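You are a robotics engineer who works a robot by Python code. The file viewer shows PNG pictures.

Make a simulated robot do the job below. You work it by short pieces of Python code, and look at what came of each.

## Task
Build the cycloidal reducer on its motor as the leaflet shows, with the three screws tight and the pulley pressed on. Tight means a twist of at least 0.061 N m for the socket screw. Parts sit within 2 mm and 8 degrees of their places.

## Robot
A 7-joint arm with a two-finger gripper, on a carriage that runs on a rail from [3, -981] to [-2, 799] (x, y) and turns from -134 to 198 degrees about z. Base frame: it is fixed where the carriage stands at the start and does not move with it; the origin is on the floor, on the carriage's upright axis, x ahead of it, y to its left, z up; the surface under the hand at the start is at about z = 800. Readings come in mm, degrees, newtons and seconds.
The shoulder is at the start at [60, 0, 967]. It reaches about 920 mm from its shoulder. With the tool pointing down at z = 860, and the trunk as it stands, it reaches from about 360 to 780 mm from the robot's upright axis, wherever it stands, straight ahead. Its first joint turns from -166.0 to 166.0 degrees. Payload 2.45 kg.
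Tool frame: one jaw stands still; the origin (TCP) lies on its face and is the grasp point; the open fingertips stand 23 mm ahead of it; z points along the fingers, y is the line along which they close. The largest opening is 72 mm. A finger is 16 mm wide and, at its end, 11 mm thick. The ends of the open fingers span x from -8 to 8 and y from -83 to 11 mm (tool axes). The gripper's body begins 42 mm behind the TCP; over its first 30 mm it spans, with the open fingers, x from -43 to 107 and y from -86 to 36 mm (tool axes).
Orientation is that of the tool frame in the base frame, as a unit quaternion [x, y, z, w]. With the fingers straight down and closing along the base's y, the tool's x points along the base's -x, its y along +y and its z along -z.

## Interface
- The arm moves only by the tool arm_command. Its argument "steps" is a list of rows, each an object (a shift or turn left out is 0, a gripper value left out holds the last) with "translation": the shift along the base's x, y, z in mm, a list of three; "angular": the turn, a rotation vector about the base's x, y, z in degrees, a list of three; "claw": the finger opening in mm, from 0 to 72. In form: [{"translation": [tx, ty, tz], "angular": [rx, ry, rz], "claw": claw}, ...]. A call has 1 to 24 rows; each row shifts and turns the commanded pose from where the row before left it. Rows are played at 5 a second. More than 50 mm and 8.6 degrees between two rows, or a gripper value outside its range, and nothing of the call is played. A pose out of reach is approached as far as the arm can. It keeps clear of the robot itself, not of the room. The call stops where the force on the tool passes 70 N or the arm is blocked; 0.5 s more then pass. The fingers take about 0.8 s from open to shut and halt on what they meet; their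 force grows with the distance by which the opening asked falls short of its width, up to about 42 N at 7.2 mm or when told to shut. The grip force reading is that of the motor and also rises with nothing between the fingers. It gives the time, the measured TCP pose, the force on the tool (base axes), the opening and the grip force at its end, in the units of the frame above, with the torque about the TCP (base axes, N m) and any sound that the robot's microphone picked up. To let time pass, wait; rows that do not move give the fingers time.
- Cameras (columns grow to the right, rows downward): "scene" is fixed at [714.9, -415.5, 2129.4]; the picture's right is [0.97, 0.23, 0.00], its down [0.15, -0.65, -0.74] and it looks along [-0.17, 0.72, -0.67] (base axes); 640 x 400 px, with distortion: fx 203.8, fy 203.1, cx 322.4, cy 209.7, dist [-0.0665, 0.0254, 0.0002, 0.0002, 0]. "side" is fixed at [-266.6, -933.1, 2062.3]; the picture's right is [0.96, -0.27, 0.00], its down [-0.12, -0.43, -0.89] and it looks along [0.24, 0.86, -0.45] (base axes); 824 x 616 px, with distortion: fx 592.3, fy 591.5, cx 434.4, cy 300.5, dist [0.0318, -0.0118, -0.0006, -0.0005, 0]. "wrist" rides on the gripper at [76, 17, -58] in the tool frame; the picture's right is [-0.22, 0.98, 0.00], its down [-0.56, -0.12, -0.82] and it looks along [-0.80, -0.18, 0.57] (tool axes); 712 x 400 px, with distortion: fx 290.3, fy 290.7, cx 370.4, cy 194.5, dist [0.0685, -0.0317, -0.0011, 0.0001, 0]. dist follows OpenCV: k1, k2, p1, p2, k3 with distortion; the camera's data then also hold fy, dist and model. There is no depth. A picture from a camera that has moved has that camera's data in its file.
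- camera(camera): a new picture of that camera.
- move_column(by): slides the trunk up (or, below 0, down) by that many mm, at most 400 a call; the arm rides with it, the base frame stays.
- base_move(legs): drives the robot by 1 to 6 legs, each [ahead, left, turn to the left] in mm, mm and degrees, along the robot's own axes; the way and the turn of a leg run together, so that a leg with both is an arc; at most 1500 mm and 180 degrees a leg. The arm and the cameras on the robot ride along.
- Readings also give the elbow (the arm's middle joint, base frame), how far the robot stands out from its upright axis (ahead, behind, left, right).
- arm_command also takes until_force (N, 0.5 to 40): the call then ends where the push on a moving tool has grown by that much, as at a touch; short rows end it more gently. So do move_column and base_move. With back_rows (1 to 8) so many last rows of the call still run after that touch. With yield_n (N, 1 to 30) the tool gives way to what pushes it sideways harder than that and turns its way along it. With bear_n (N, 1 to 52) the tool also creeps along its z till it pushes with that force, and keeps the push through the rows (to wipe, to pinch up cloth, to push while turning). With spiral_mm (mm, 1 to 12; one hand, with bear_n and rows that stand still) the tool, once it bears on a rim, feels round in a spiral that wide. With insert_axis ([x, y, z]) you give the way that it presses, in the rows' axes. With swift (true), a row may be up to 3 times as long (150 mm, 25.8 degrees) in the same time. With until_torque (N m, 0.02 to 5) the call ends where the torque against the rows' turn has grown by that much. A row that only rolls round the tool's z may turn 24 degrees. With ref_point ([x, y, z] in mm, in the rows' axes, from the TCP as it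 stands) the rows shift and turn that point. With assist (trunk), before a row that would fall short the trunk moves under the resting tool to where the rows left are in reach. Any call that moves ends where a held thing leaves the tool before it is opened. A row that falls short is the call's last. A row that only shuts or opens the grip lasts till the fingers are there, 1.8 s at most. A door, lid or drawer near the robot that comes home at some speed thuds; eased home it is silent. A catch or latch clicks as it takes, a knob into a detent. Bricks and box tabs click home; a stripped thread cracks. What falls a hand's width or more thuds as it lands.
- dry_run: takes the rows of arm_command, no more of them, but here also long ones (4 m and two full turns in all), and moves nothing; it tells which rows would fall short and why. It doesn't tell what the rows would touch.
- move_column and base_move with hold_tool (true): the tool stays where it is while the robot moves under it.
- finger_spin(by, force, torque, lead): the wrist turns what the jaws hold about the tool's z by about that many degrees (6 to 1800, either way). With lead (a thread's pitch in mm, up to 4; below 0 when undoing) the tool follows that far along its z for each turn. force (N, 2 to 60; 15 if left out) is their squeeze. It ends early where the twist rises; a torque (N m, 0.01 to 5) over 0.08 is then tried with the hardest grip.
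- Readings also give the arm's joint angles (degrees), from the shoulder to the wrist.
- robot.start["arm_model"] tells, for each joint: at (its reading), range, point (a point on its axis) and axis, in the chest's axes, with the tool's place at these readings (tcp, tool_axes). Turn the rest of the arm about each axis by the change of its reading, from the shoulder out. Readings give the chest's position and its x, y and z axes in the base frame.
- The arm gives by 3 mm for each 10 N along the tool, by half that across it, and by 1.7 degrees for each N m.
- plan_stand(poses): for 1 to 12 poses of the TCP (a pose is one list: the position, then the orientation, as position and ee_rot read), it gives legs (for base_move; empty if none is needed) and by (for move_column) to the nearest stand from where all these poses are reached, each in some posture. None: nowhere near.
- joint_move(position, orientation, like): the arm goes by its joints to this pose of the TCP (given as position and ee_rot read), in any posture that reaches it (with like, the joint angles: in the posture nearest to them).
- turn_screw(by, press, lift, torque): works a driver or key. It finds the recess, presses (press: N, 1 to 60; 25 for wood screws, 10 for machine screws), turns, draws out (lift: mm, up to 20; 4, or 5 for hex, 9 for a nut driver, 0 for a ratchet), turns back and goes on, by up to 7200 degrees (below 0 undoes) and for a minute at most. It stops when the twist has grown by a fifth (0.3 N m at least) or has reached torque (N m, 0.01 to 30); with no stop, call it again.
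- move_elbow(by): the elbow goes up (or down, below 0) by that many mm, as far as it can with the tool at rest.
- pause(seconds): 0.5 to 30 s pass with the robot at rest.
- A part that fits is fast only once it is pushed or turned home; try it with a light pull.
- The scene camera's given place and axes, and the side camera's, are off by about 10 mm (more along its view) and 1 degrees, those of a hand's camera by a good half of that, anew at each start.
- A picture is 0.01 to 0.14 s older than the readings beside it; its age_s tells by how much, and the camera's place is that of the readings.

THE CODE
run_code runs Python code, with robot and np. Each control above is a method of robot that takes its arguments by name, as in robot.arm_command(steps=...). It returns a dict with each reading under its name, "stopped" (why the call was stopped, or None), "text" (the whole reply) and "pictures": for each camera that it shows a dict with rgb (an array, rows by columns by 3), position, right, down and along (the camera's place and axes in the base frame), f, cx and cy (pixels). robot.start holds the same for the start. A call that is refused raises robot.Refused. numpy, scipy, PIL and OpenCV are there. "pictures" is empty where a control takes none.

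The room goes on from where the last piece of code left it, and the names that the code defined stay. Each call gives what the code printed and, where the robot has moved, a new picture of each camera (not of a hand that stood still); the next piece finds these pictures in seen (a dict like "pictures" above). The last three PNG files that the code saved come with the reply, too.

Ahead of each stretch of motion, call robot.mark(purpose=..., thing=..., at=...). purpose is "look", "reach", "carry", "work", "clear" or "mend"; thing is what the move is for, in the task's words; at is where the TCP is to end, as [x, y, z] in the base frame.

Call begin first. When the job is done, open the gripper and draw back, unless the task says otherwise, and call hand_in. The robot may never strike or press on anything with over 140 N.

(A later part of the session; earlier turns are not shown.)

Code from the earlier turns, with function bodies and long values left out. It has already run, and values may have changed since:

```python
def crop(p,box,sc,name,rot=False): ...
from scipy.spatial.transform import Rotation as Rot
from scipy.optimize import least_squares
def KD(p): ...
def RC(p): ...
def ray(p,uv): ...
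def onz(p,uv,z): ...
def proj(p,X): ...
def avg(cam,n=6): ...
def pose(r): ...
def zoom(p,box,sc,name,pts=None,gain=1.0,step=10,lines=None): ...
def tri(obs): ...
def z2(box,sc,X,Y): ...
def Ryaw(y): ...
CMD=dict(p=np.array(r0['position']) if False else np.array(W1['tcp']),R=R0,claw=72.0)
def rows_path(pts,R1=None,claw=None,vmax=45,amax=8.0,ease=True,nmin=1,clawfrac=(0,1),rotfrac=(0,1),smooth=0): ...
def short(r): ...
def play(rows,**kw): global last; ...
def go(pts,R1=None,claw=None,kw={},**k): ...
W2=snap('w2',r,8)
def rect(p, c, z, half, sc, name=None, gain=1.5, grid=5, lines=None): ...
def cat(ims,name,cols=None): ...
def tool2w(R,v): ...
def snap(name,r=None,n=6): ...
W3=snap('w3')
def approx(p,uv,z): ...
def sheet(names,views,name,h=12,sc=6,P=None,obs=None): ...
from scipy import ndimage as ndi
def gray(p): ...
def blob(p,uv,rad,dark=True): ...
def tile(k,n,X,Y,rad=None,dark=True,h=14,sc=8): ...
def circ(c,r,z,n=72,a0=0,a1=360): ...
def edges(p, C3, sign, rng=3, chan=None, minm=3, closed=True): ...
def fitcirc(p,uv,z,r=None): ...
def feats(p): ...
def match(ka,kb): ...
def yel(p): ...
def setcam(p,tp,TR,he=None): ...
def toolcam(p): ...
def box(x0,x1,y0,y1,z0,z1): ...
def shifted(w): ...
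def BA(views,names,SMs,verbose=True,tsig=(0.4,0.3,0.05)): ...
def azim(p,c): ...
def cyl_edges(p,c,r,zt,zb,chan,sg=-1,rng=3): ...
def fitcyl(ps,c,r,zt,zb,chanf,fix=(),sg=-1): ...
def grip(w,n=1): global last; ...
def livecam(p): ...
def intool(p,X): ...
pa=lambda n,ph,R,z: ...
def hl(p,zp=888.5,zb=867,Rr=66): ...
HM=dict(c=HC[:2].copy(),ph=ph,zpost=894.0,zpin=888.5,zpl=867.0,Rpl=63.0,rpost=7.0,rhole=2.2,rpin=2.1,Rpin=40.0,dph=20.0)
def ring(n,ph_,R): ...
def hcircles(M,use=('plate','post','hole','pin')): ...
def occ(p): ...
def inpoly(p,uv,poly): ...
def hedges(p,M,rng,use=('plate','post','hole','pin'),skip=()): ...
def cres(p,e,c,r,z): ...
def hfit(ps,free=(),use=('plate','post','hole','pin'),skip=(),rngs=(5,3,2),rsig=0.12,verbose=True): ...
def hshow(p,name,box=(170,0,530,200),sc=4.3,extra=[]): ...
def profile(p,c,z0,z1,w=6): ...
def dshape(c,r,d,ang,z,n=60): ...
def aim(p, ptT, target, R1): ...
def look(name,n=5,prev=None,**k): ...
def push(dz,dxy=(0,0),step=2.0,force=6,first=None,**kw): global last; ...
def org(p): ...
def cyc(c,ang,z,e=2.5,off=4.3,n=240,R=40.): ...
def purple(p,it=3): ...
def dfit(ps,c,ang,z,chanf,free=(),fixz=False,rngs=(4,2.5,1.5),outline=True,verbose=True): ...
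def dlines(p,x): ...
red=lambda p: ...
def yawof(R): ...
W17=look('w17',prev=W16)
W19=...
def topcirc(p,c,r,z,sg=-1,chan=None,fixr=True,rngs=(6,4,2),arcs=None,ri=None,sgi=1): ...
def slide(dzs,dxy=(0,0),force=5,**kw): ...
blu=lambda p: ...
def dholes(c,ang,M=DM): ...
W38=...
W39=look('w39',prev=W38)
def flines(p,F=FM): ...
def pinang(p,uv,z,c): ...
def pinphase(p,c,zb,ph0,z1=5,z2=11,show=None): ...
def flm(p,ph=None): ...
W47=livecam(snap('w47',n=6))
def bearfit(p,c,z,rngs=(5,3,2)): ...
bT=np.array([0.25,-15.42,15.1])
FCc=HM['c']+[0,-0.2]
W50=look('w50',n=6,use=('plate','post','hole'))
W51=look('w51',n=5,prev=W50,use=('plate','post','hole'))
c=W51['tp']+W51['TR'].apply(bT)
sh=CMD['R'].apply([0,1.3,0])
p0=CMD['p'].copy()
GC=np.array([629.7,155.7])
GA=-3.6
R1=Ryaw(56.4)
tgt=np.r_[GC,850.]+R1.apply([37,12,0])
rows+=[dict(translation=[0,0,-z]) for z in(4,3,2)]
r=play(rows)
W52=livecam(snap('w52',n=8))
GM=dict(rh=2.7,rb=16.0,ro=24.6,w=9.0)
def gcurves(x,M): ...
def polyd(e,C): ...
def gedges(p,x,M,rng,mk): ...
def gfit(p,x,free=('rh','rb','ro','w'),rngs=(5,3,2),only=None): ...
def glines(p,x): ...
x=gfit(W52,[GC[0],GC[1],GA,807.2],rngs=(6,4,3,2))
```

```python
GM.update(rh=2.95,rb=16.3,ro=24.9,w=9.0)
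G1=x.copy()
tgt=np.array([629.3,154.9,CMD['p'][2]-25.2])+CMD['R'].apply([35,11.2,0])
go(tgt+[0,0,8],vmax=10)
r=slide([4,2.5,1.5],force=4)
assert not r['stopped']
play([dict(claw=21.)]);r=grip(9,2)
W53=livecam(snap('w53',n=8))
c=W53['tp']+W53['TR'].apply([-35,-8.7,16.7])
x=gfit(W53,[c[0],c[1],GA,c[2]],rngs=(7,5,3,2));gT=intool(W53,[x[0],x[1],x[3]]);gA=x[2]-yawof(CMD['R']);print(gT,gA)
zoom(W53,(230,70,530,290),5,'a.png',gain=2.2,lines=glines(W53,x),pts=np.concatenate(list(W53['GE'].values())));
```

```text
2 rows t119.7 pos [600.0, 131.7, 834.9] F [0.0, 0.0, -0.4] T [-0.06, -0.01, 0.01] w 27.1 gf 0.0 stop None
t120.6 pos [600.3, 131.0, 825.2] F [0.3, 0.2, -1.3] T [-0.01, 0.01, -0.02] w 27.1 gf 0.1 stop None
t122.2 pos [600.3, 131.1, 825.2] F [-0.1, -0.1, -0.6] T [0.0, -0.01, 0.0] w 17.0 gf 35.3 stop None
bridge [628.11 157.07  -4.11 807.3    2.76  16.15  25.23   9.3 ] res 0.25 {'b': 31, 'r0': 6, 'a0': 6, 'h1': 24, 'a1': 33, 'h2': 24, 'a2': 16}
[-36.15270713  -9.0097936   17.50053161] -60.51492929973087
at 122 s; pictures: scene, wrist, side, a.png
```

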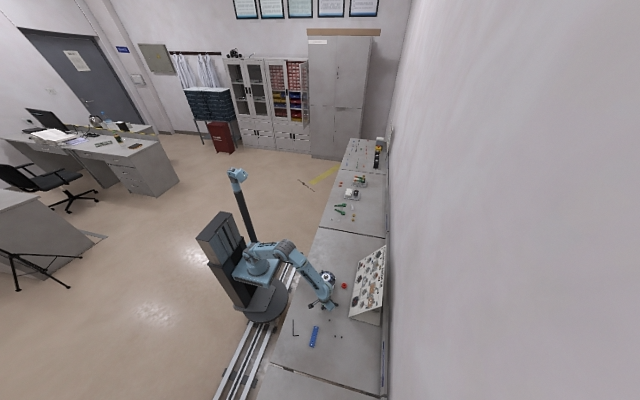

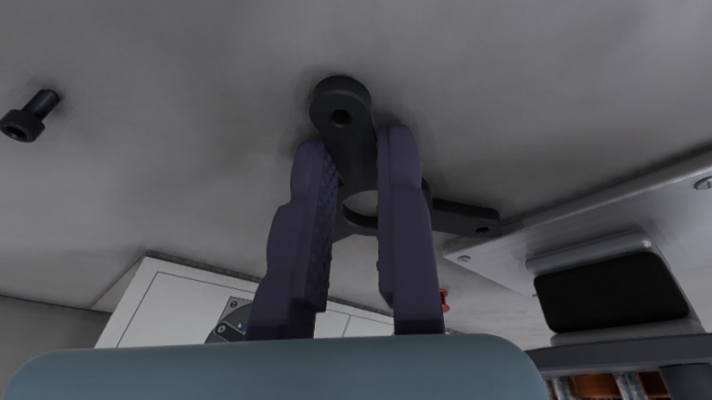

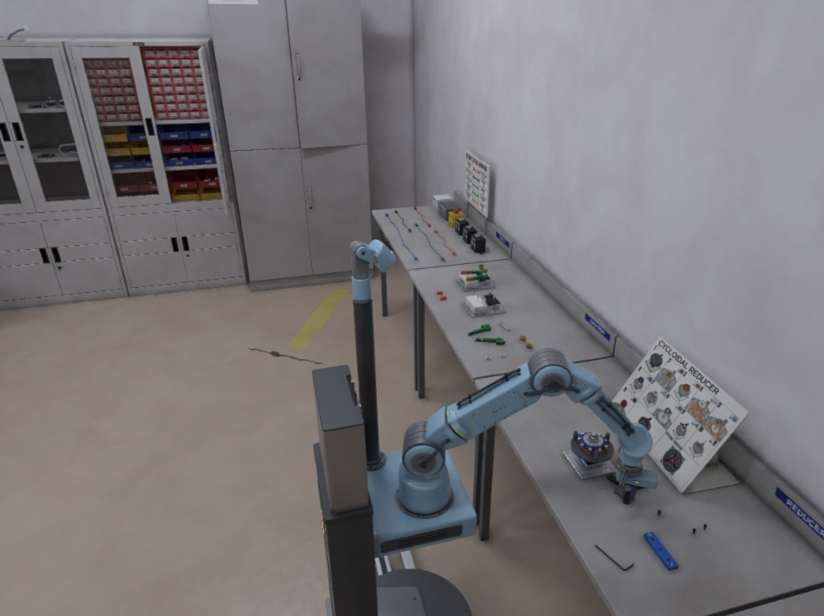

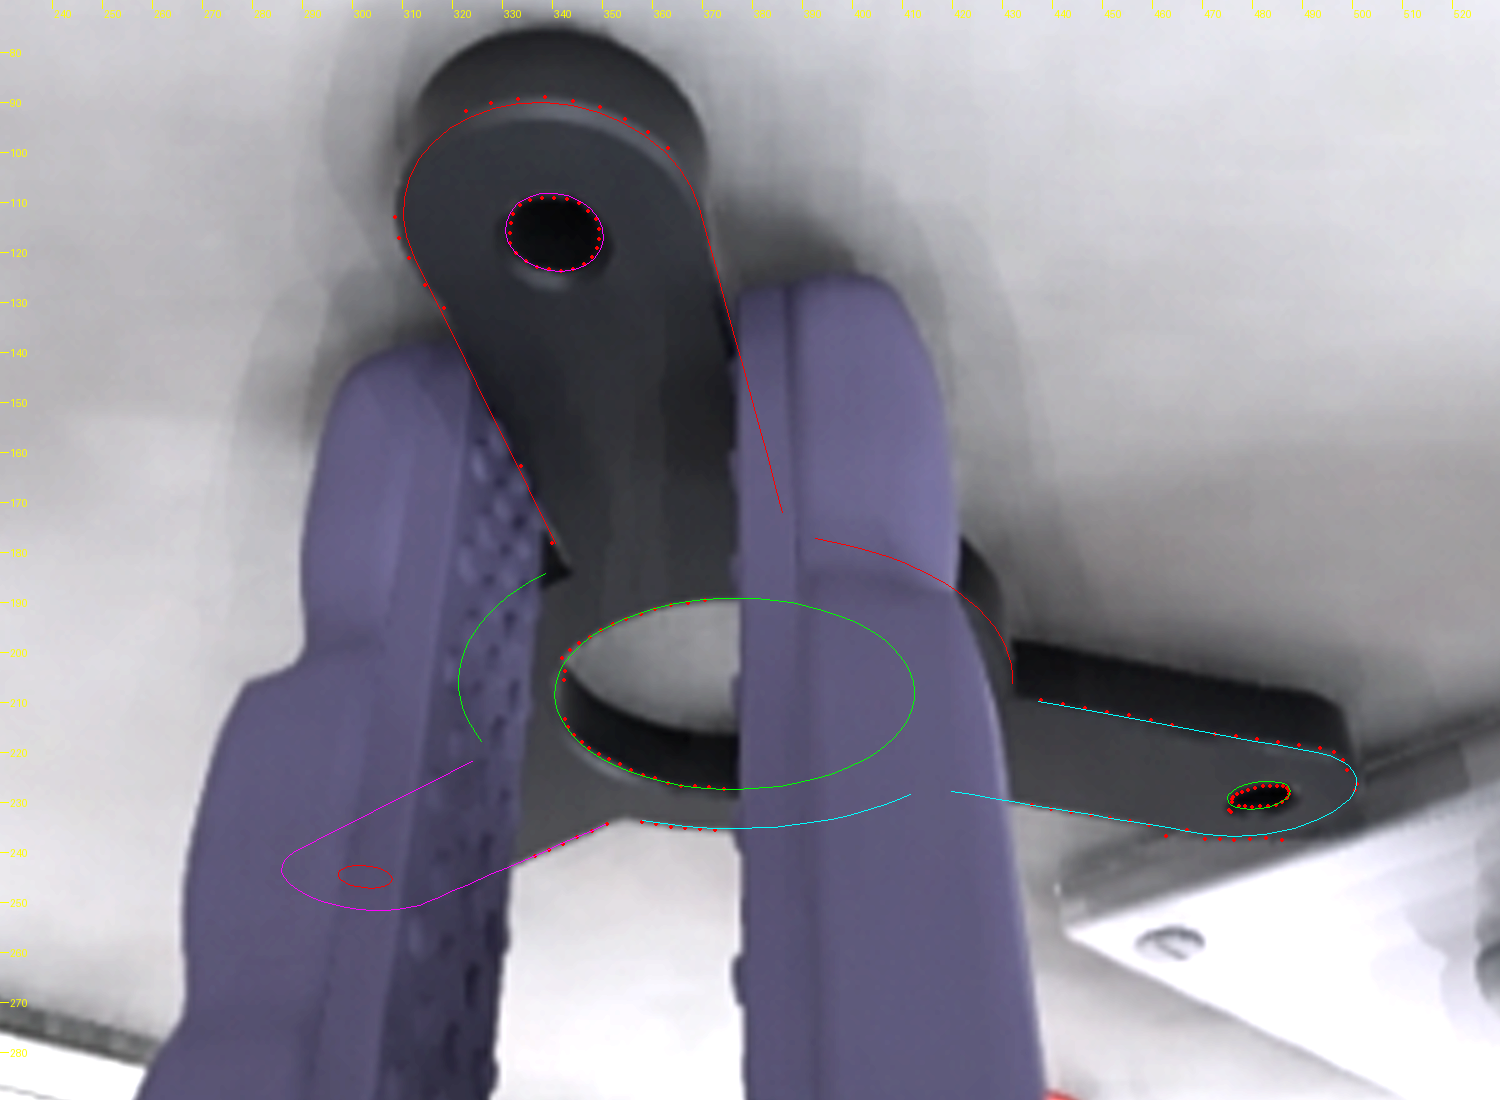

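```python
_gc=gcurves
CAMPOS=[None]
def gcurves(x,M):
    C=_gc(x,M);o=CAMPOS[0];c=M.get('c',0.8)
    for n,P in C.items():
        t=np.gradient(P,axis=0);nr=np.c_[t[:,1],-t[:,0]]*(-1 if n[0] in 'bh' else 1);nr/=np.linalg.norm(nr,axis=1)[:,None]
        v=o-P;away=((nr*v[:,:2]).sum(1)+v[:,2])<0
        P[away,:2]-=c*nr[away];P[~away,2]-=c
    return C
_gf=gfit
def gfit(p,*a,**k): CAMPOS[0]=p['position'];return _gf(p,*a,**k)
def glines(p,x): CAMPOS[0]=p['position'];return [proj(p,C) for C in gcurves(x,GM).values()]
GM.update(rh=2.6,rb=16.0,ro=25,w=9.1,c=0.8)
for p,x0 in((W52,G1),(W53,x)):
    xx=gfit(p,np.array(x0)+[0,0,0,0.8],rngs=(2.5,2,1.5));print(intool(p,[xx[0],xx[1],xx[3]]),xx[2]-yawof(p['TR']))
gT=intool(W53,[xx[0],xx[1],xx[3]]);gA=xx[2]-yawof(W53['TR'])
R1=Ryaw(10.3-gA)
DEV=np.array([-0.2,-0.1,1.5])
gB=gT+[0,0,8]
tgt=np.r_[HM['c'],906.]-R1.apply(gB)-DEV;print(tgt,yawof(R1))
robot.mark(purpose='carry',thing='three-armed bridge',at=[float(tgt[0]),float(tgt[1]),918.])
p0=CMD['p'].copy()
rows,p1,_=rows_path([p0+[2,-4,128],[tgt[0]+3,tgt[1]-10,955],tgt+[0,0,14]],R1,smooth=25,vmax=30,rotfrac=(0.45,0.9))
r=play(rows);CMD['p']=p1;CMD['R']=R1;print(len(rows),short(r))
W54=look('w54',n=6,use=('plate','post','hole','pin'),skip=('post0','hole0'))
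c=W54['tp']+W54['TR'].apply(gT);print(c-np.r_[HM['c'],0])
hshow(W54,'a.png',box=(190,0,570,260),sc=4.1,extra=glines(W54,[c[0],c[1],yawof(W54['TR'])+gA,c[2]]))
```

```text
bridge [629.14 154.29  -3.69 808.75   2.93  16.27  24.86   9.03] res 0.24 {'b': 35, 'r0': 8, 'a0': 19, 'h1': 24, 'a1': 34, 'h2': 23, 'r2': 10, 'a2': 23}
[-35.51210943 -12.31246281  41.25440228] -60.08841247326446
bridge [628.2  157.15  -4.08 807.95   2.78  16.23  24.72   9.29] res 0.23 {'b': 31, 'r0': 6, 'a0': 6, 'h1': 22, 'a1': 35, 'h2': 24, 'a2': 15}
[-36.26174855  -9.04083507  16.85329718] -60.48397644719406
[556.56981833 249.60438728 929.35329718] 70.78397644719406
10 t124.7 pos [557.8, 250.9, 942.8] F [0.3, -0.1, -0.5] T [0.03, 0.04, 0.0] w 17.0 gf 35.5 stop None
dev [-0.29  1.98 -0.41 -0.23 -0.    0.09] sd [0.09 0.08 0.08] plate:69/0.09 post1:29/0.15 hole1:20/0.30 post2:15/0.29 hole2:20/0.28 pin4:7/0.09 pin5:11/0.99
[ -0.13616684   2.03985052 925.95926386]
at 125 s; pictures: scene, wrist, side, a.png
```

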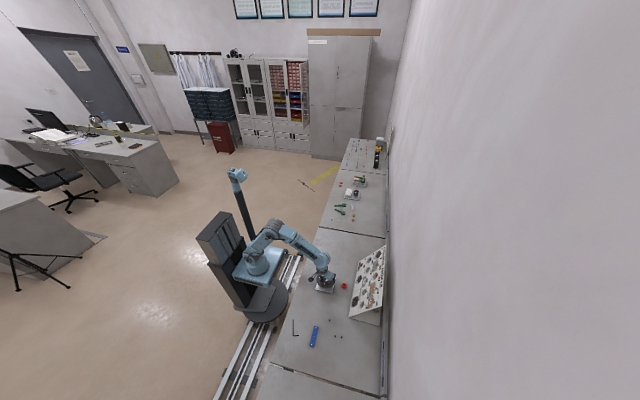

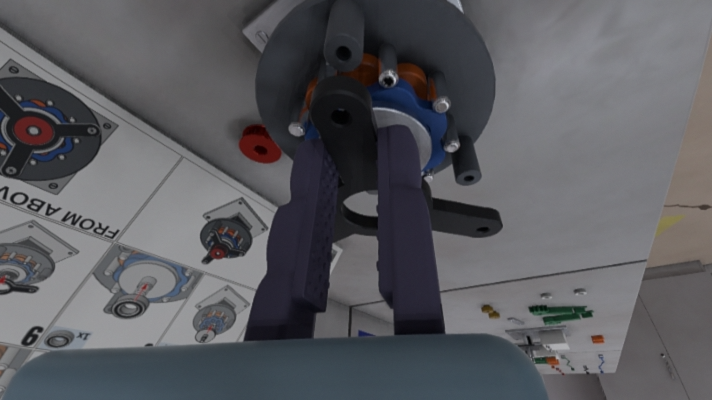

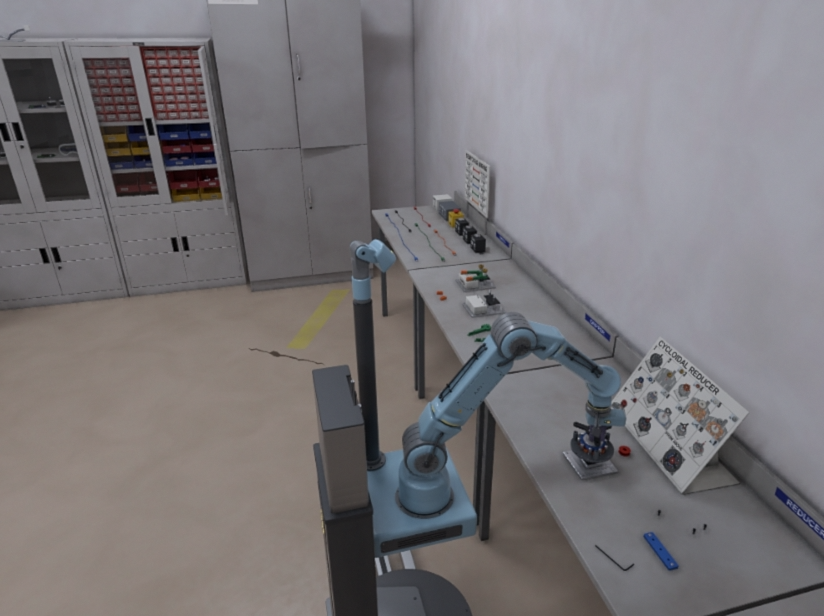

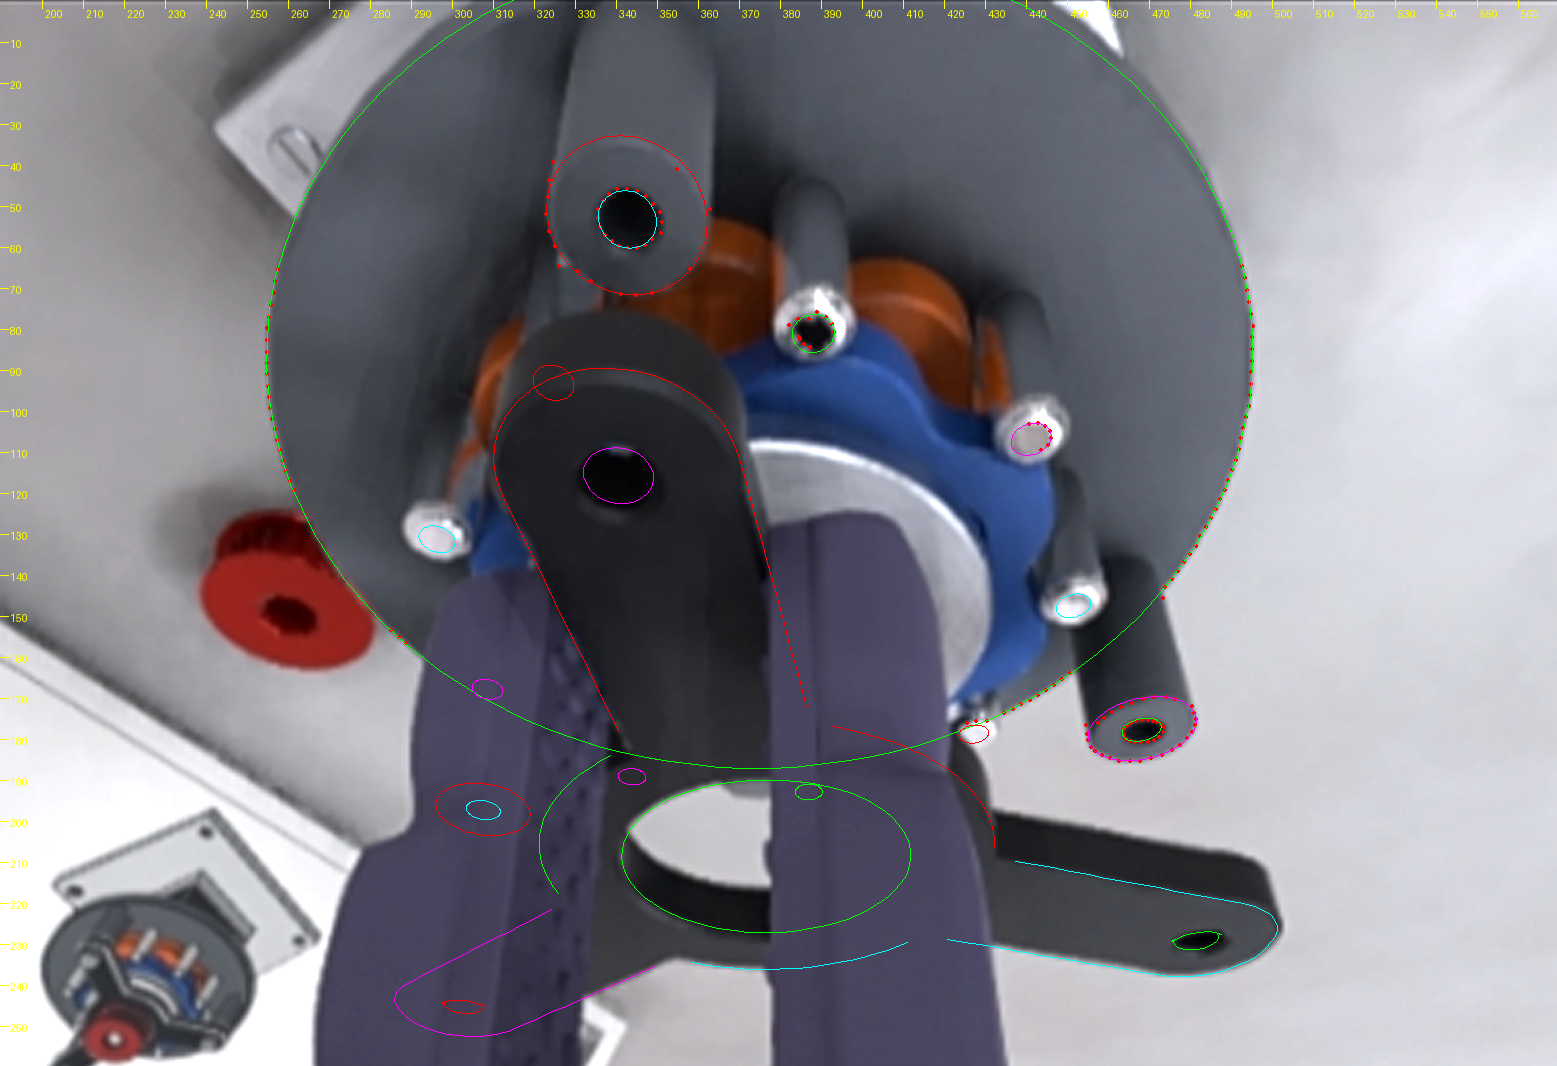

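```python
r=slide([4,4,3,2.5,1.5,1],(0,0),force=4)
W55=look('w55',n=8,use=('plate','post','hole','pin'),skip=('post0','hole0'))
c=W55['tp']+W55['TR'].apply(gT);print(c-np.r_[HM['c'],0],yawof(W55['TR'])+gA)
for p in (W53,W54,W55):
    c=p['tp']+p['TR'].apply(gT)
    for only in (None,'h','hb'):
        xx=gfit(p,[c[0],c[1],yawof(p['TR'])+gA,c[2]],rngs=(2,1.5),only=only);print('   ',intool(p,[xx[0],xx[1],xx[3]]).round(2),round(xx[2]-yawof(p['TR']),2))
hshow(W55,'a.png',box=(190,0,570,260),sc=4.1,extra=glines(W55,[c[0],c[1],yawof(W55['TR'])+gA,c[2]]))
```

```text
t126.4 pos [557.0, 249.4, 927.5] F [0.7, 0.0, -0.4] T [-0.02, -0.01, -0.03] w 17.0 gf 35.3 stop None
dev [-0.24 -0.55 -0.47  0.09 -0.   -0.06] sd [0.12 0.1  0.1 ] plate:65/0.16 post1:13/0.69 hole1:10/0.36 post2:10/0.36 pin3:7/0.49 pin4:5/0.89 pin5:9/0.91
[ -0.01066414  -0.44898018 910.08037294] 10.23961613435511
bridge [628.2  157.14  -4.09 807.95   2.78  16.23  24.72   9.29] res 0.22 {'b': 31, 'r0': 6, 'a0': 6, 'h1': 22, 'a1': 35, 'h2': 24, 'a2': 15}
    [-36.26  -9.04  16.85] -60.49
bridge [628.05 157.18  -3.97 808.15   2.78  16.    25.     9.1 ] res 0.12 {'h1': 22, 'h2': 24}
    [-36.21  -8.9   16.65] -60.37
bridge [628.12 157.31  -3.91 807.95   2.79  16.34  25.     9.1 ] res 0.17 {'b': 31, 'h1': 21, 'h2': 24}
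    [-36.35  -8.89  16.85] -60.31
bridge [576.51 283.03  10.75 925.83   2.78  16.43  24.67   9.04] res 0.24 {'b': 31, 'r0': 5, 'a0': 6, 'h1': 23, 'a1': 39, 'h2': 22, 'a2': 14}
    [-36.41  -8.78  16.98] -60.12
bridge [576.66 283.22  10.95 925.89   2.69  16.    25.     9.1 ] res 0.17 {'h1': 23, 'h2': 23}
    [-36.64  -8.86  16.93] -59.92
bridge [576.66 283.33  10.94 925.71   2.77  16.5   25.     9.1 ] res 0.19 {'b': 30, 'h1': 23, 'h2': 24}
    [-36.74  -8.82  17.1 ] -59.93
bridge [576.39 280.1   10.46 910.35   2.73  16.2   24.53   8.99] res 0.25 {'b': 29, 'r0': 5, 'a0': 6, 'h1': 23, 'a1': 39, 'h2': 24, 'a2': 13}
    [-35.91  -8.7   16.58] -60.26
bridge [576.57 280.17  10.55 910.46   2.68  16.    25.     9.1 ] res 0.16 {'h1': 23, 'h2': 23}
    [-36.04  -8.84  16.47] -60.17
bridge [576.54 280.3   10.62 910.3    2.72  16.19  25.     9.1 ] res 0.22 {'b': 30, 'h1': 23, 'h2': 24}
    [-36.15  -8.77  16.63] -60.1
at 126 s; pictures: scene, wrist, side, a.png
```

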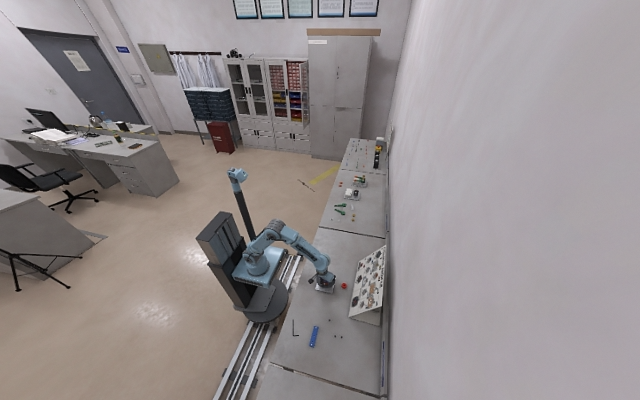

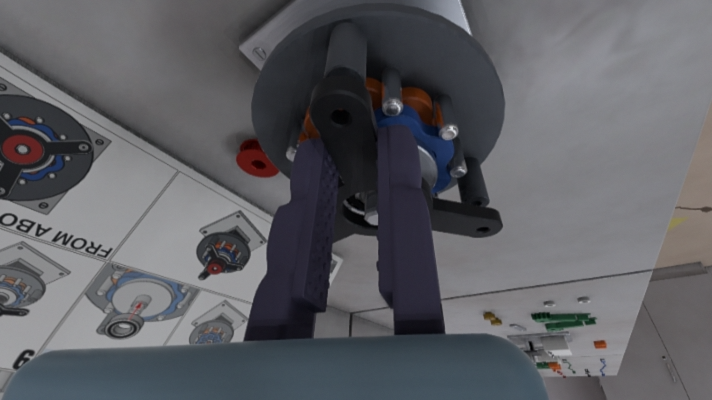

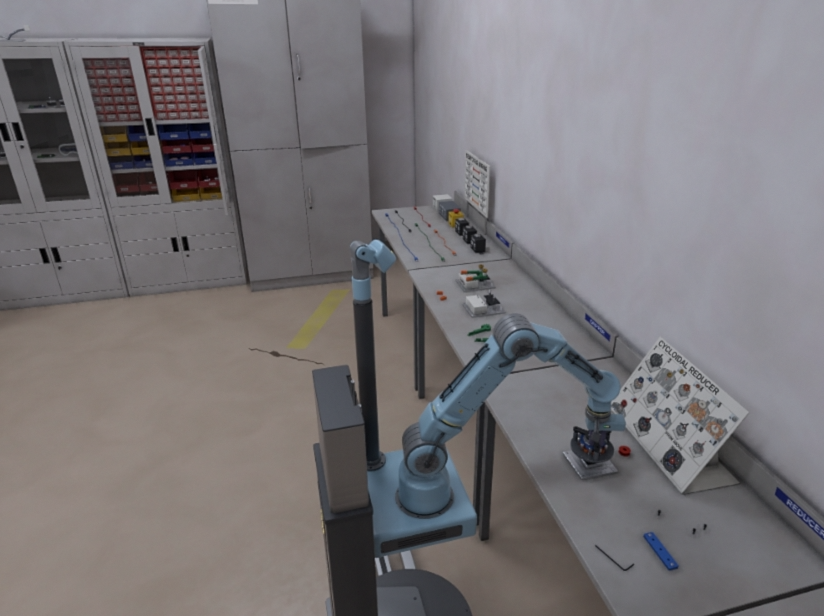

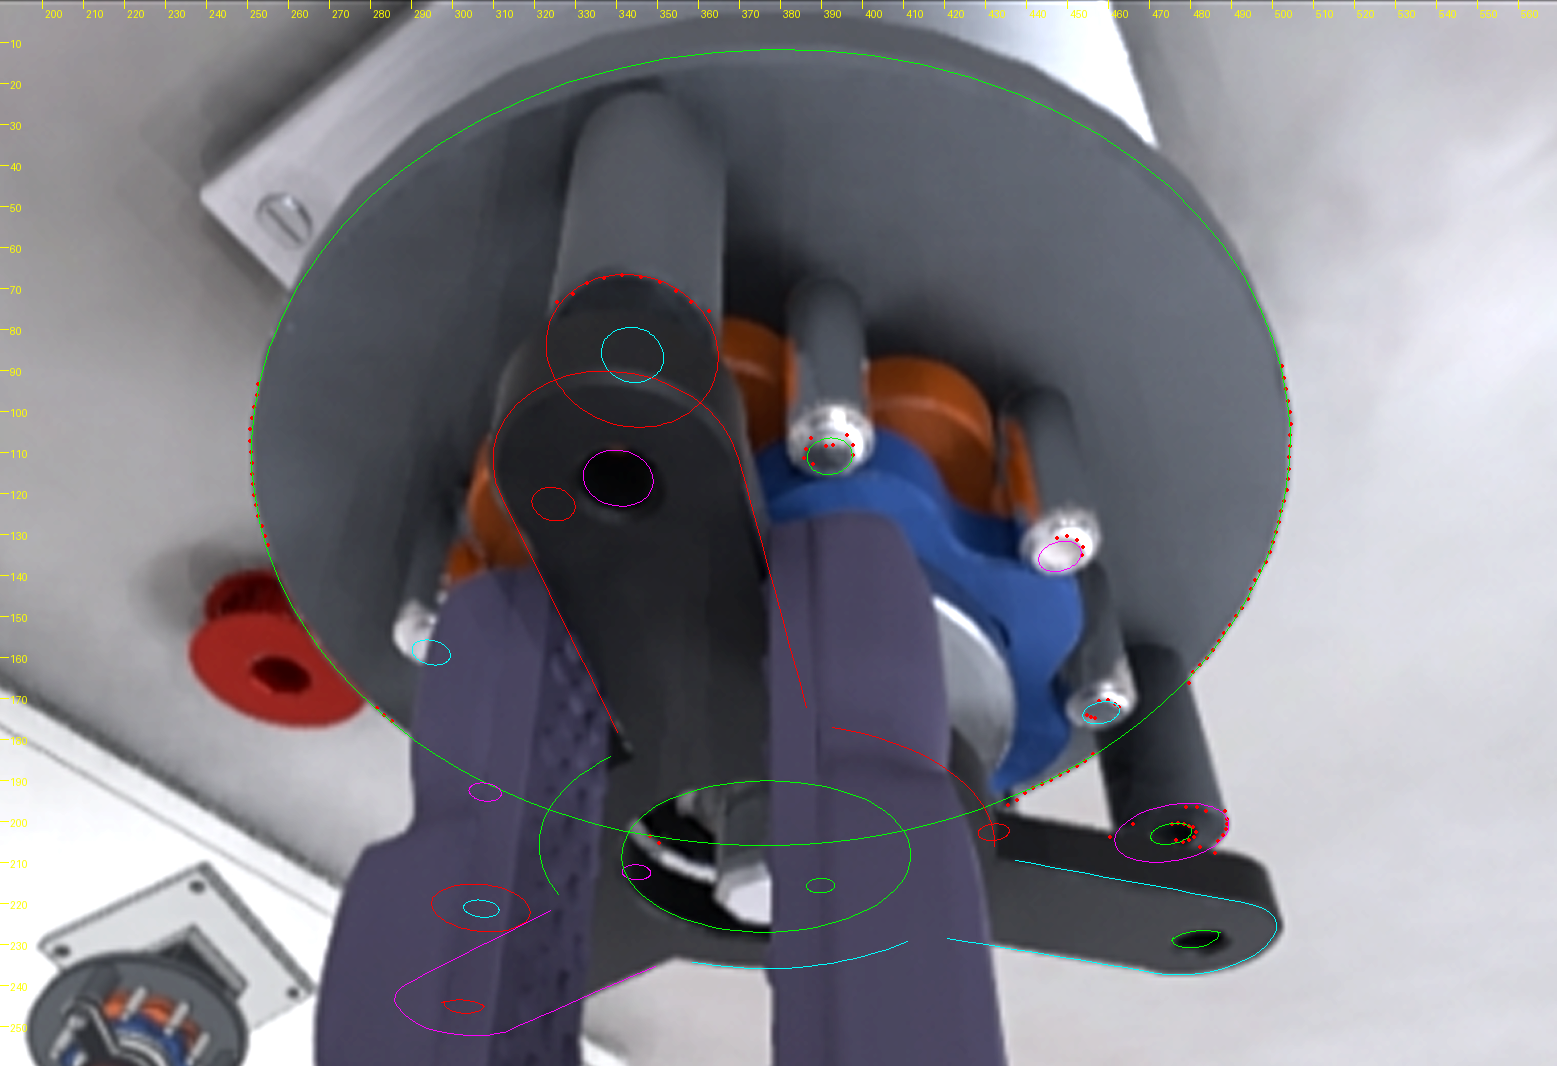

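```python
gT=np.array([-36.2,-8.8,16.7]);gA=-60.17
e=W55['tp']+W55['TR'].apply(gT)-np.r_[HM['c'],0];da=10.3-(yawof(W55['TR'])+gA);print(e,da)
R1=Rot.from_euler('z',da,degrees=True)*CMD['R']
d=CMD['R'].apply(gT)-R1.apply(gT)-[e[0],e[1]*0.9,0]
rows=[dict(translation=[d[0],d[1],-0.3],angular=[0,0,da])]+[dict(translation=[0,0,-z]) for z in(0.8,0.8,1,1.2,1.3,1.3,1.2,1,0.8,0.6)]
r=play(rows,until_force=5);print(short(r));CMD['R']=R1;CMD['p']=CMD['p']+[d[0],d[1],-10.3]
if r['stopped']: CMD['p'][2]=r['position'][2]-0.7
W56=look('w56',n=8,prev=W55,use=('plate','pin'))
c=W56['tp']+W56['TR'].apply(gT);print(c-np.r_[HM['c'],0],yawof(W56['TR'])+gA)
xx=gfit(W56,[c[0],c[1],yawof(W56['TR'])+gA,c[2]],rngs=(2,1.5));print('   ',intool(W56,[xx[0],xx[1],xx[3]]).round(2),round(xx[2]-yawof(W56['TR']),2))
hshow(W56,'a.png',box=(190,0,570,260),sc=4.1,extra=glines(W56,xx))
```

```text
[ -0.25839384  -0.42801038 910.23368539] -0.2535925815491673
t128.7 pos [556.3, 249.5, 919.9] F [-0.2, -1.2, 1.4] T [0.13, -0.04, 0.0] w 17.0 gf 35.5 stop None
dev [-0.87  0.72  2.05  0.02 -0.02  0.04] sd [0.13 0.13 0.1 ] plate:62/0.12 pin3:9/0.43 pin5:6/0.72
[ -0.67753465   1.24521158 902.42503814] 10.40366143496496
bridge [575.94 281.88  10.42 902.55   2.78  16.63  25.     8.97] res 0.26 {'b': 24, 'a0': 6, 'h1': 23, 'a1': 40, 'h2': 24, 'a2': 16}
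    [-35.99  -8.63  16.57] -60.15
at 129 s; pictures: scene, wrist, side, a.png
```

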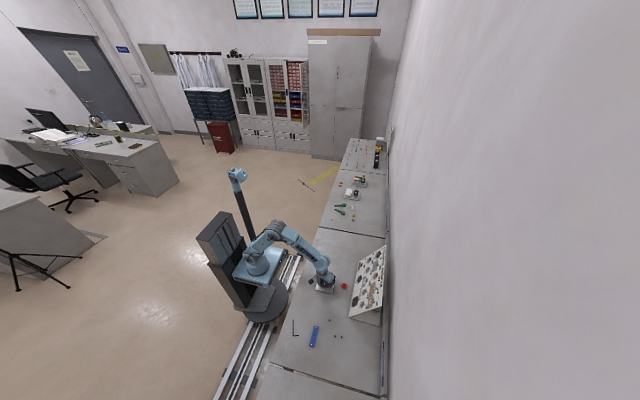

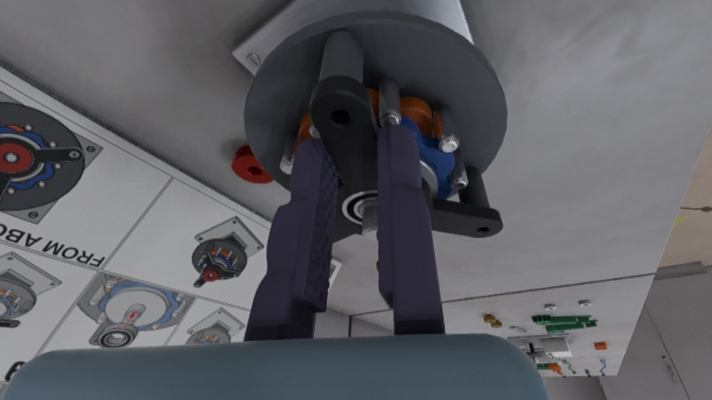

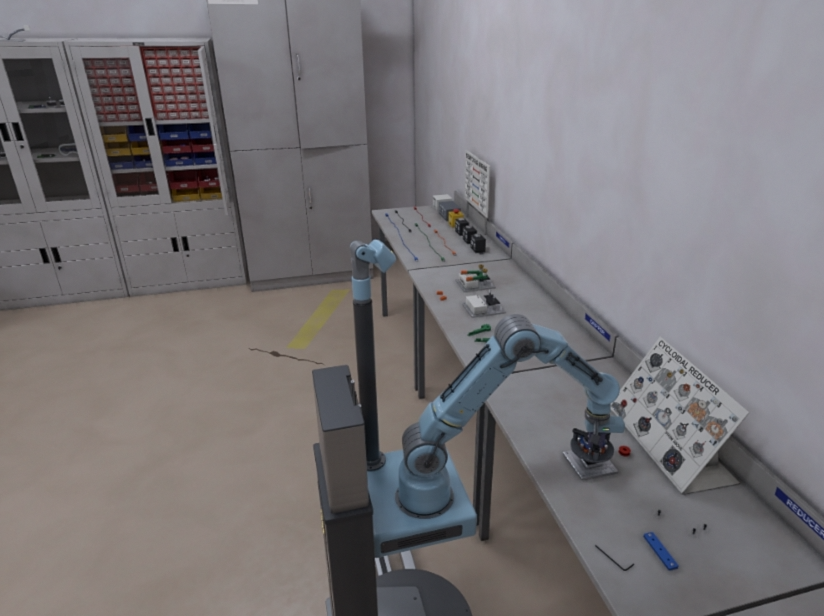

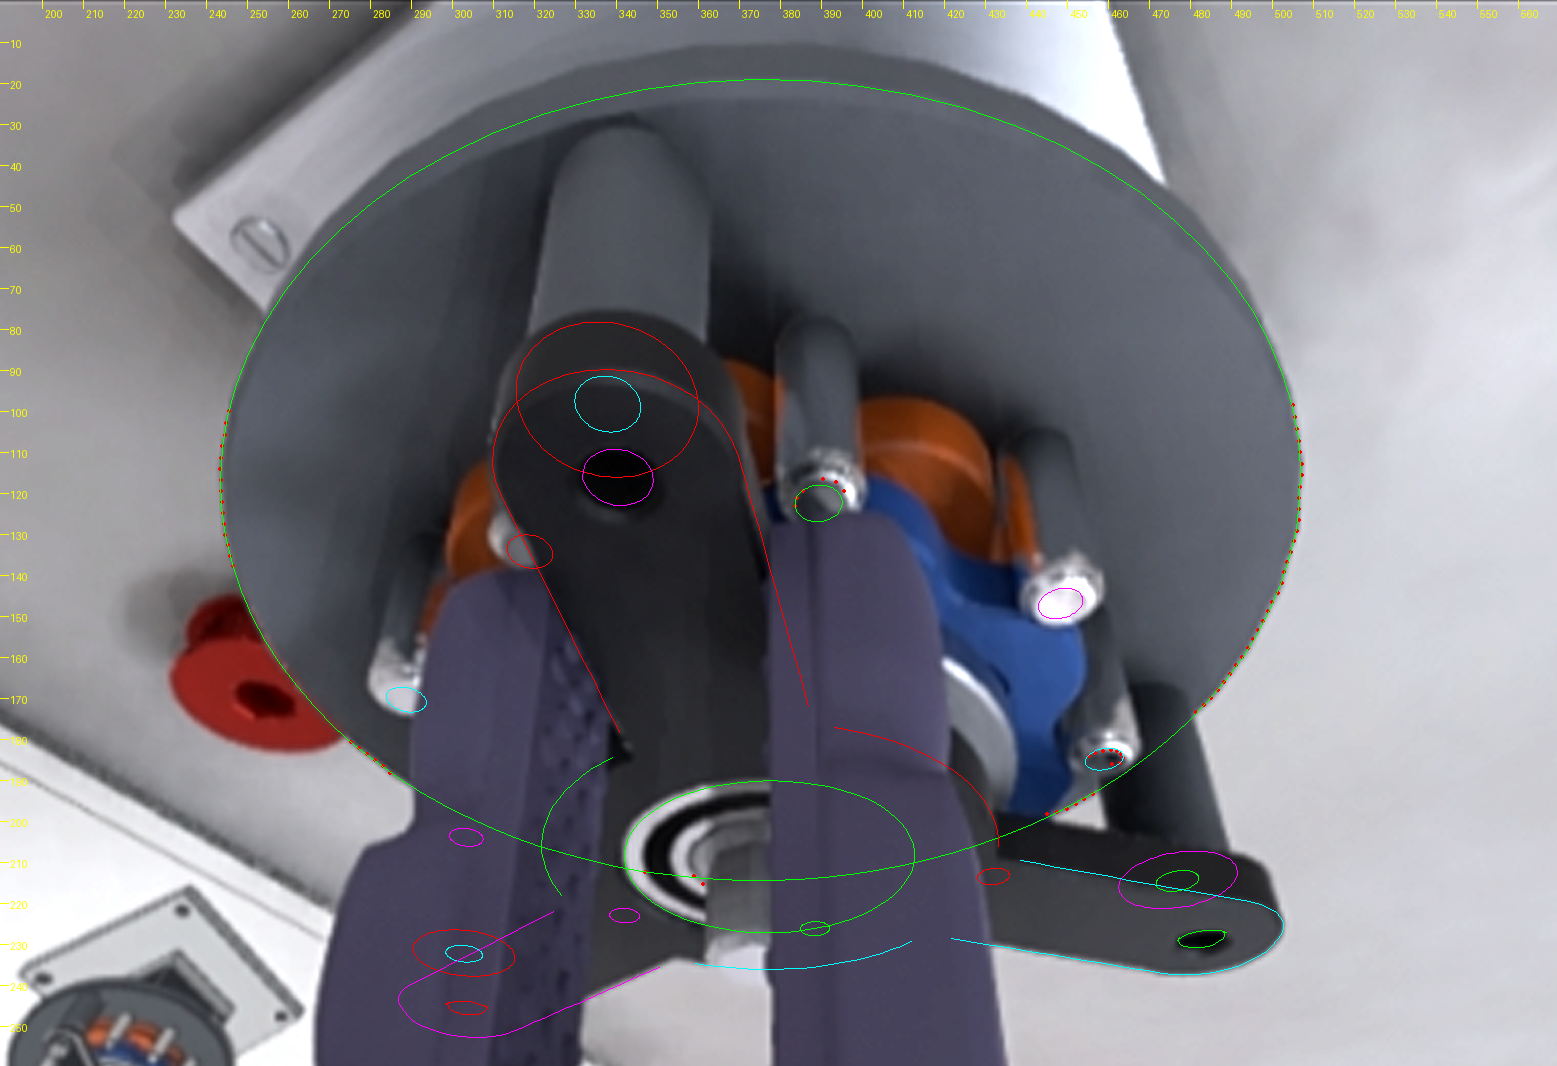

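```python
HM.update(zplb=861.0,Rplb=63.8)
_hc=hcircles;_he=hedges
def hcircles(M,use=('plate','post','hole','pin')):
    C=_hc(M,use)
    if 'plateb' in use: C['plateb']=(M['c'],M['Rplb'],M['zplb'])
    return C
def hedges(p,M,rng,use=('plate','post','hole','pin'),skip=()):
    E=_he(p,M,rng,tuple(u for u in use if u!='plateb'),skip)
    if 'plateb' in use:
        c,r,z=M['c'],M['Rplb'],M['zplb'];a=azim(p,c);h=np.degrees(np.arccos(min(1,r/np.linalg.norm(c-p['position'][:2]))))
        if h>15:
            e,_=edges(p,circ(c,r,z,80,a+180-h+6,a+180+h-6),1,rng,minm=5)
            if len(e): e=e[~occ(p)[e[:,1].round().astype(int),e[:,0].round().astype(int)]]
            if len(e)>=5: E['plateb']=e
    return E
for p in (W2,W38,W39,W54,W17,W19):
    a=azim(p,HM['c']);h=np.degrees(np.arccos(63.8/np.linalg.norm(HM['c']-p['position'][:2])))
    e,_=edges(p,circ(HM['c'],63.8,860.8,80,a+180-h+6,a+180+h-6),1,4,minm=5)
    if len(e)<5: continue
    o=least_squares(lambda z:cres(p,e,HM['c'],63.8,z[0]),[861.],loss='soft_l1',f_scale=0.3);print(len(e),o.x,np.median(np.abs(o.fun)))
def postoff(p,i,z0=872,z1=890):
    q=ring(3,HM['ph'],55)[i];ss,pr,az=profile(p,q,z0,z1,w=10);d=np.abs(np.gradient(ndi.gaussian_filter1d(pr,3)))
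    L=(ss>-8.5)&(ss<-5.5);Rr=(ss>5.5)&(ss<8.5);return round(ss[L][np.argmax(d[L])],2),round(ss[Rr][np.argmax(d[Rr])],2),round(d[L].max()*20,1),round(d[Rr].max()*20,1)
for p in (W54,W55,W56): print(postoff(p,2,874,884),postoff(p,1,872,884))
```

```text
61 [859.89163166] 0.0871028359349754
35 [859.70644268] 0.15342909366604326
37 [859.89272651] 0.16777369097698358
30 [860.32099177] 0.22841589088605838
24 [859.85628856] 0.1681721236495557
25 [859.81860103] 0.18233063117269932
(np.float64(-7.05), np.float64(7.2), np.float64(39.0), np.float64(55.5)) (np.float64(-6.8), np.float64(6.85), np.float64(41.6), np.float64(82.8))
(np.float64(-7.1), np.float64(7.1), np.float64(43.3), np.float64(69.7)) (np.float64(-6.8), np.float64(6.85), np.float64(58.3), np.float64(88.6))
(np.float64(-6.85), np.float64(7.45), np.float64(57.0), np.float64(54.5)) (np.float64(-6.95), np.float64(6.75), np.float64(54.9), np.float64(85.7))
at 129 s; pictures: none, as the robot has not moved
```

```python
HM['zplb']=859.85
def postedges(p,i,z0,z1,rng=3):
    q=ring(3,HM['ph'],55)[i];a=np.radians(azim(p,q));l=np.array([-np.sin(a),np.cos(a)]);o=[]
    for sg in(1,-1):
        zz=np.linspace(z0,z1,10);P=np.c_[np.tile(q+sg*7*l,(10,1)),zz];uv=proj(p,P)
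        t=uv[-1]-uv[0];t/=np.linalg.norm(t);n=np.array([t[1],-t[0]]);ss=np.arange(-rng-1,rng+1.01,0.1)
        if uv.min()<6 or uv[:,0].max()>705 or uv[:,1].max()>393: continue
        good=~occ(p)[uv[:,1].round().astype(int),uv[:,0].round().astype(int)]
        if good.sum()<5: continue
        uv=uv[good];pr=np.mean([ndi.map_coordinates(gray(p),[u[1]+ss*n[1],u[0]+ss*n[0]],order=1) for u in uv],0)
        d=np.abs(ndi.gaussian_filter1d(pr,5,order=1))*10;j=np.argmax(d[10:-10])+10
        if d[j]<2.5 or j in(10,len(d)-11): continue
        o.append((q,sg,uv.mean(0)+ss[j]*n))
    return o
def hfit2(p,use=('plate','plateb','pin'),skip=(),posts=(0,1,2),zr=(872,884),rngs=(4,2.5,2),rsig=0.08,extra=None,verbose=True):
    for rng in rngs:
        E=hedges(p,HM,rng,use,skip);PE=sum([postedges(p,i,*zr,rng=rng) for i in posts],[]);C=hcircles(HM,use)
        X=extra(p,rng) if extra else []
        def un(x):
            q={a:p[a] for a in('f','fy','cx','cy','dist')};setcam(q,p['cmd'][0]+x[:3],Rot.from_rotvec(x[3:],degrees=True)*p['cmd'][1]);return q
        def pres(q):
            R=[]
            for c,sg,uv in PE:
                d=ray(q,uv)[0][:2];d/=np.linalg.norm(d);w=q['position'][:2]-c;R.append((w@[-d[1],d[0]])*sg-7.0)
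            return np.array(R)
        def f(x):
            q=un(x);R=[x[:3]/3,(x[3:]-[0.08,0.04,0.02])/rsig,pres(q)/0.1]
            for n,e in E.items():
                v=cres(q,e,*C[n])/0.3;R.append((0.25 if n[:3]=='pin' else 0.5)*np.sign(v)*np.sqrt(np.log1p(v*v)))
            for e,c,r_,z in X:
                v=cres(q,e,c,r_,z)/0.3;R.append(0.4*np.sign(v)*np.sqrt(np.log1p(v*v)))
            return np.concatenate(R)
        o=least_squares(f,np.r_[p['tp']-p['cmd'][0],(p['TR']*p['cmd'][1].inv()).as_rotvec(degrees=True)],x_scale='jac');p.update(un(o.x))
    sd=np.sqrt(np.diag(np.linalg.inv(o.jac.T@o.jac)));p['E']=E
    if verbose: print('dev',o.x.round(2),'sd',sd[:3].round(2),' '.join('%s:%d/%.2f'%(n,len(e),np.median(np.abs(cres(p,e,*C[n])))) for n,e in E.items()),'posts',pres(p).round(2))
for p in (W55,W56):
    hfit2(p,posts=(1,2));c=p['tp']+p['TR'].apply(gT);print(c-np.r_[HM['c'],0],yawof(p['TR'])+gA)
p=W56;c=p['tp']+p['TR'].apply(gT)
xx=gfit(W56,[c[0],c[1],yawof(W56['TR'])+gA,c[2]],rngs=(2,1.5),only='h');print(xx[:2]-HM['c'])
print([ (np.array(xx[:2])+55*np.array([np.cos(np.radians(xx[2]+120*i)),np.sin(np.radians(xx[2]+120*i))])-ring(3,HM['ph'],55)[i]).round(2) for i in range(3)])
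print(robot.pause(seconds=0.5)['text'] if False else '')
```

```text
dev [-0.04 -0.29 -0.3   0.02  0.03  0.03] sd [0.08 0.08 0.12] plate:64/0.14 pin3:8/0.55 pin4:5/0.28 pin5:9/0.71 plateb:69/0.16 posts [-0.21 -0.17  0.03  0.05]
[ -0.11467706  -0.15501966 910.35356501] 10.644017044304007
dev [-0.69  0.62  2.1   0.07  0.04  0.19] sd [0.07 0.06 0.1 ] plate:64/0.11 pin3:9/0.51 pin5:6/1.00 plateb:77/0.16 posts [-0.25 -0.12  0.16 -0.02]
[ -0.59233414   1.21536651 902.48016537] 10.546996230150768
bridge [576.06 281.82  10.59 902.75   2.77  16.    25.     9.1 ] res 0.17 {'h1': 23, 'h2': 24}
[-0.78161684  1.05158441]
[array([-0.83,  1.32]), array([-0.99,  0.88]), array([-0.53,  0.96])]
at 129 s; pictures: none, as the robot has not moved
```

```python
da=-0.22
R1=Rot.from_euler('z',da,degrees=True)*CMD['R']
d=CMD['R'].apply(gT)-R1.apply(gT)+[0.6,-0.9,0]
r=play([dict(translation=[d[0]/2,d[1]/2,0.5],angular=[0,0,da]),dict(translation=[d[0]/2,d[1]/2,0]),dict()]);print(short(r));CMD['R']=R1;CMD['p']=CMD['p']+[d[0],d[1],0.5]
def look2(name,prev=None,n=6,**k):
    p=livecam(snap(name,n=n))
    if prev is not None: setcam(p,p['cmd'][0]+prev['tp']-prev['cmd'][0],prev['TR']*prev['cmd'][1].inv()*p['cmd'][1])
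    hfit2(p,**k);return p
W57=look2('w57',W56,n=8,posts=(1,2))
p=W57;c=p['tp']+p['TR'].apply(gT);print(c-np.r_[HM['c'],0],yawof(p['TR'])+gA)
xx=gfit(p,[c[0],c[1],yawof(p['TR'])+gA,c[2]],rngs=(2,1.5),only='h')
def herr(xx): return [(np.array(xx[:2])+55*np.array([np.cos(np.radians(xx[2]+120*i)),np.sin(np.radians(xx[2]+120*i))])-ring(3,HM['ph'],55)[i]).round(2) for i in range(3)]
print(herr(xx))
```

```text
t129.4 pos [555.7, 248.8, 919.9] F [-1.1, 0.1, 3.3] T [-0.06, -0.02, 0.01] w 17.0 gf 35.7 stop None
dev [-0.88  0.59  1.31  0.06  0.02  0.03] sd [0.07 0.06 0.11] plate:61/0.15 pin3:9/0.29 pin5:6/0.76 plateb:79/0.13 posts [-0.19 -0.18  0.04  0.06]
[ -0.09232834   0.22950599 902.19351399] 10.169219277611447
bridge [576.4  280.66  10.25 902.72   2.74  16.    25.     9.1 ] res 0.19 {'h1': 23, 'h2': 24}
[array([-0.43, -0.16]), array([-0.4 , -0.07]), array([-0.49, -0.09])]
at 129 s; pictures: scene, wrist, side
```

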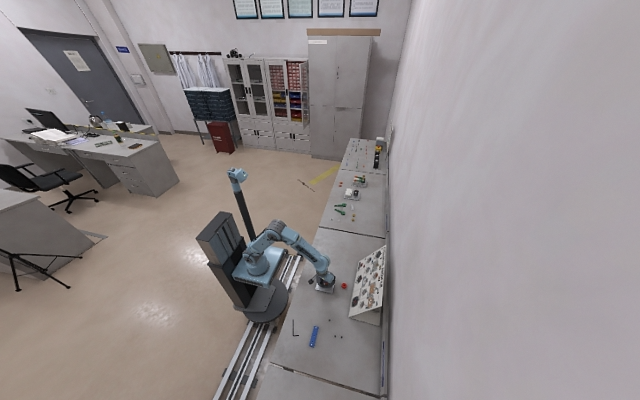

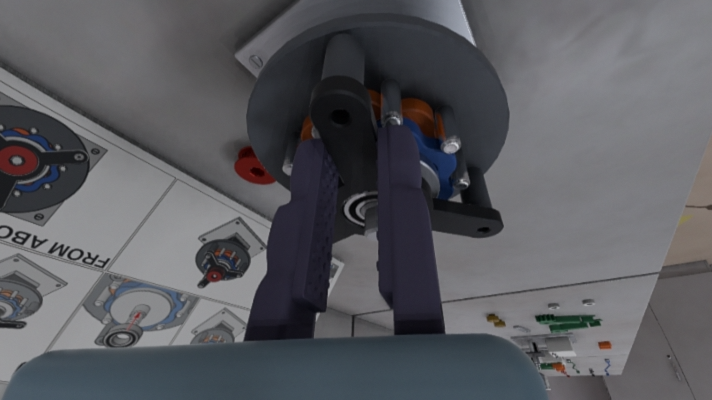

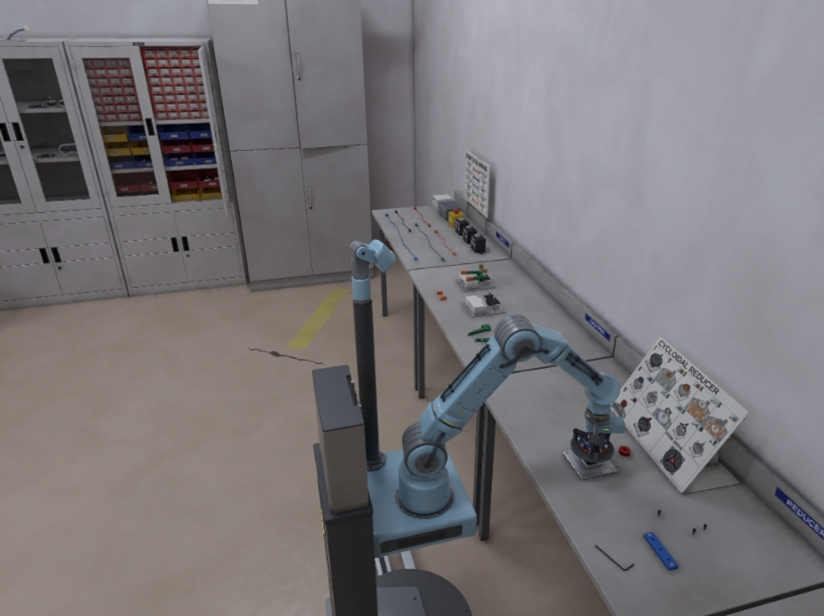

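```python
robot.mark(purpose='clear',thing='three-armed bridge',at=[555,249,950])
p0=CMD['p'].copy();sh=CMD['R'].apply([0,1.6,0])
play([dict(translation=[0,0,0.5],claw=23.5),dict(translation=[sh[0],sh[1],0.2]),dict(translation=[0,0,3]),dict(translation=[0,0,10]),dict(translation=[0,0,10]),dict(translation=[0,0,6])]);CMD['p']=p0+sh+[0,0,29.7];print(short(last))
W58=look2('w58',W57,n=8,posts=(1,2))
xx=gfit(W58,[HM['c'][0],HM['c'][1],10.3,902.4],rngs=(3,2,1.5));print(herr(xx))
xx=gfit(W58,xx,rngs=(2,1.5),only='h');print(herr(xx))
hshow(W58,'a.png',box=(190,0,570,260),sc=4.1,extra=glines(W58,xx))
cat([zoom(W52,(40,30,115,100),10,None,gain=2.5),zoom(W53,(0,80,75,150),10,None,gain=2.5),zoom(W3,(50,210,180,285),5.7,None,gain=2),zoom(W39,(285,230,360,295),10,None,gain=2)],'b.png',2)
```

```text
t131.5 pos [556.0, 248.8, 948.0] F [0.0, -0.4, 0.0] T [0.01, -0.02, -0.03] w 23.6 gf 0.1 stop None
dev [-0.55 -0.11  1.4   0.09  0.06 -0.05] sd [0.11 0.12 0.14] plate:55/0.10 pin3:13/0.62 pin4:7/0.07 pin5:6/0.28 plateb:31/0.21 posts [-0.27 -0.42  0.04  0.1 ]
bridge [576.69 280.06  10.48 902.99   2.72  16.04  24.37   8.89] res 0.39 {'b': 20, 'r0': 7, 'a0': 15, 'h1': 24, 'a1': 40, 'h2': 21, 'r2': 10, 'a2': 19}
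[array([-0.18, -0.54]), array([-0.28, -0.82]), array([ 0.01, -0.77])]
bridge [576.77 280.17  10.55 903.     2.74  16.    25.     9.1 ] res 0.23 {'h1': 24, 'h2': 20}
[array([-0.12, -0.37]), array([-0.25, -0.75]), array([ 0.15, -0.68])]
at 131 s; pictures: scene, wrist, side, a.png, b.png
```

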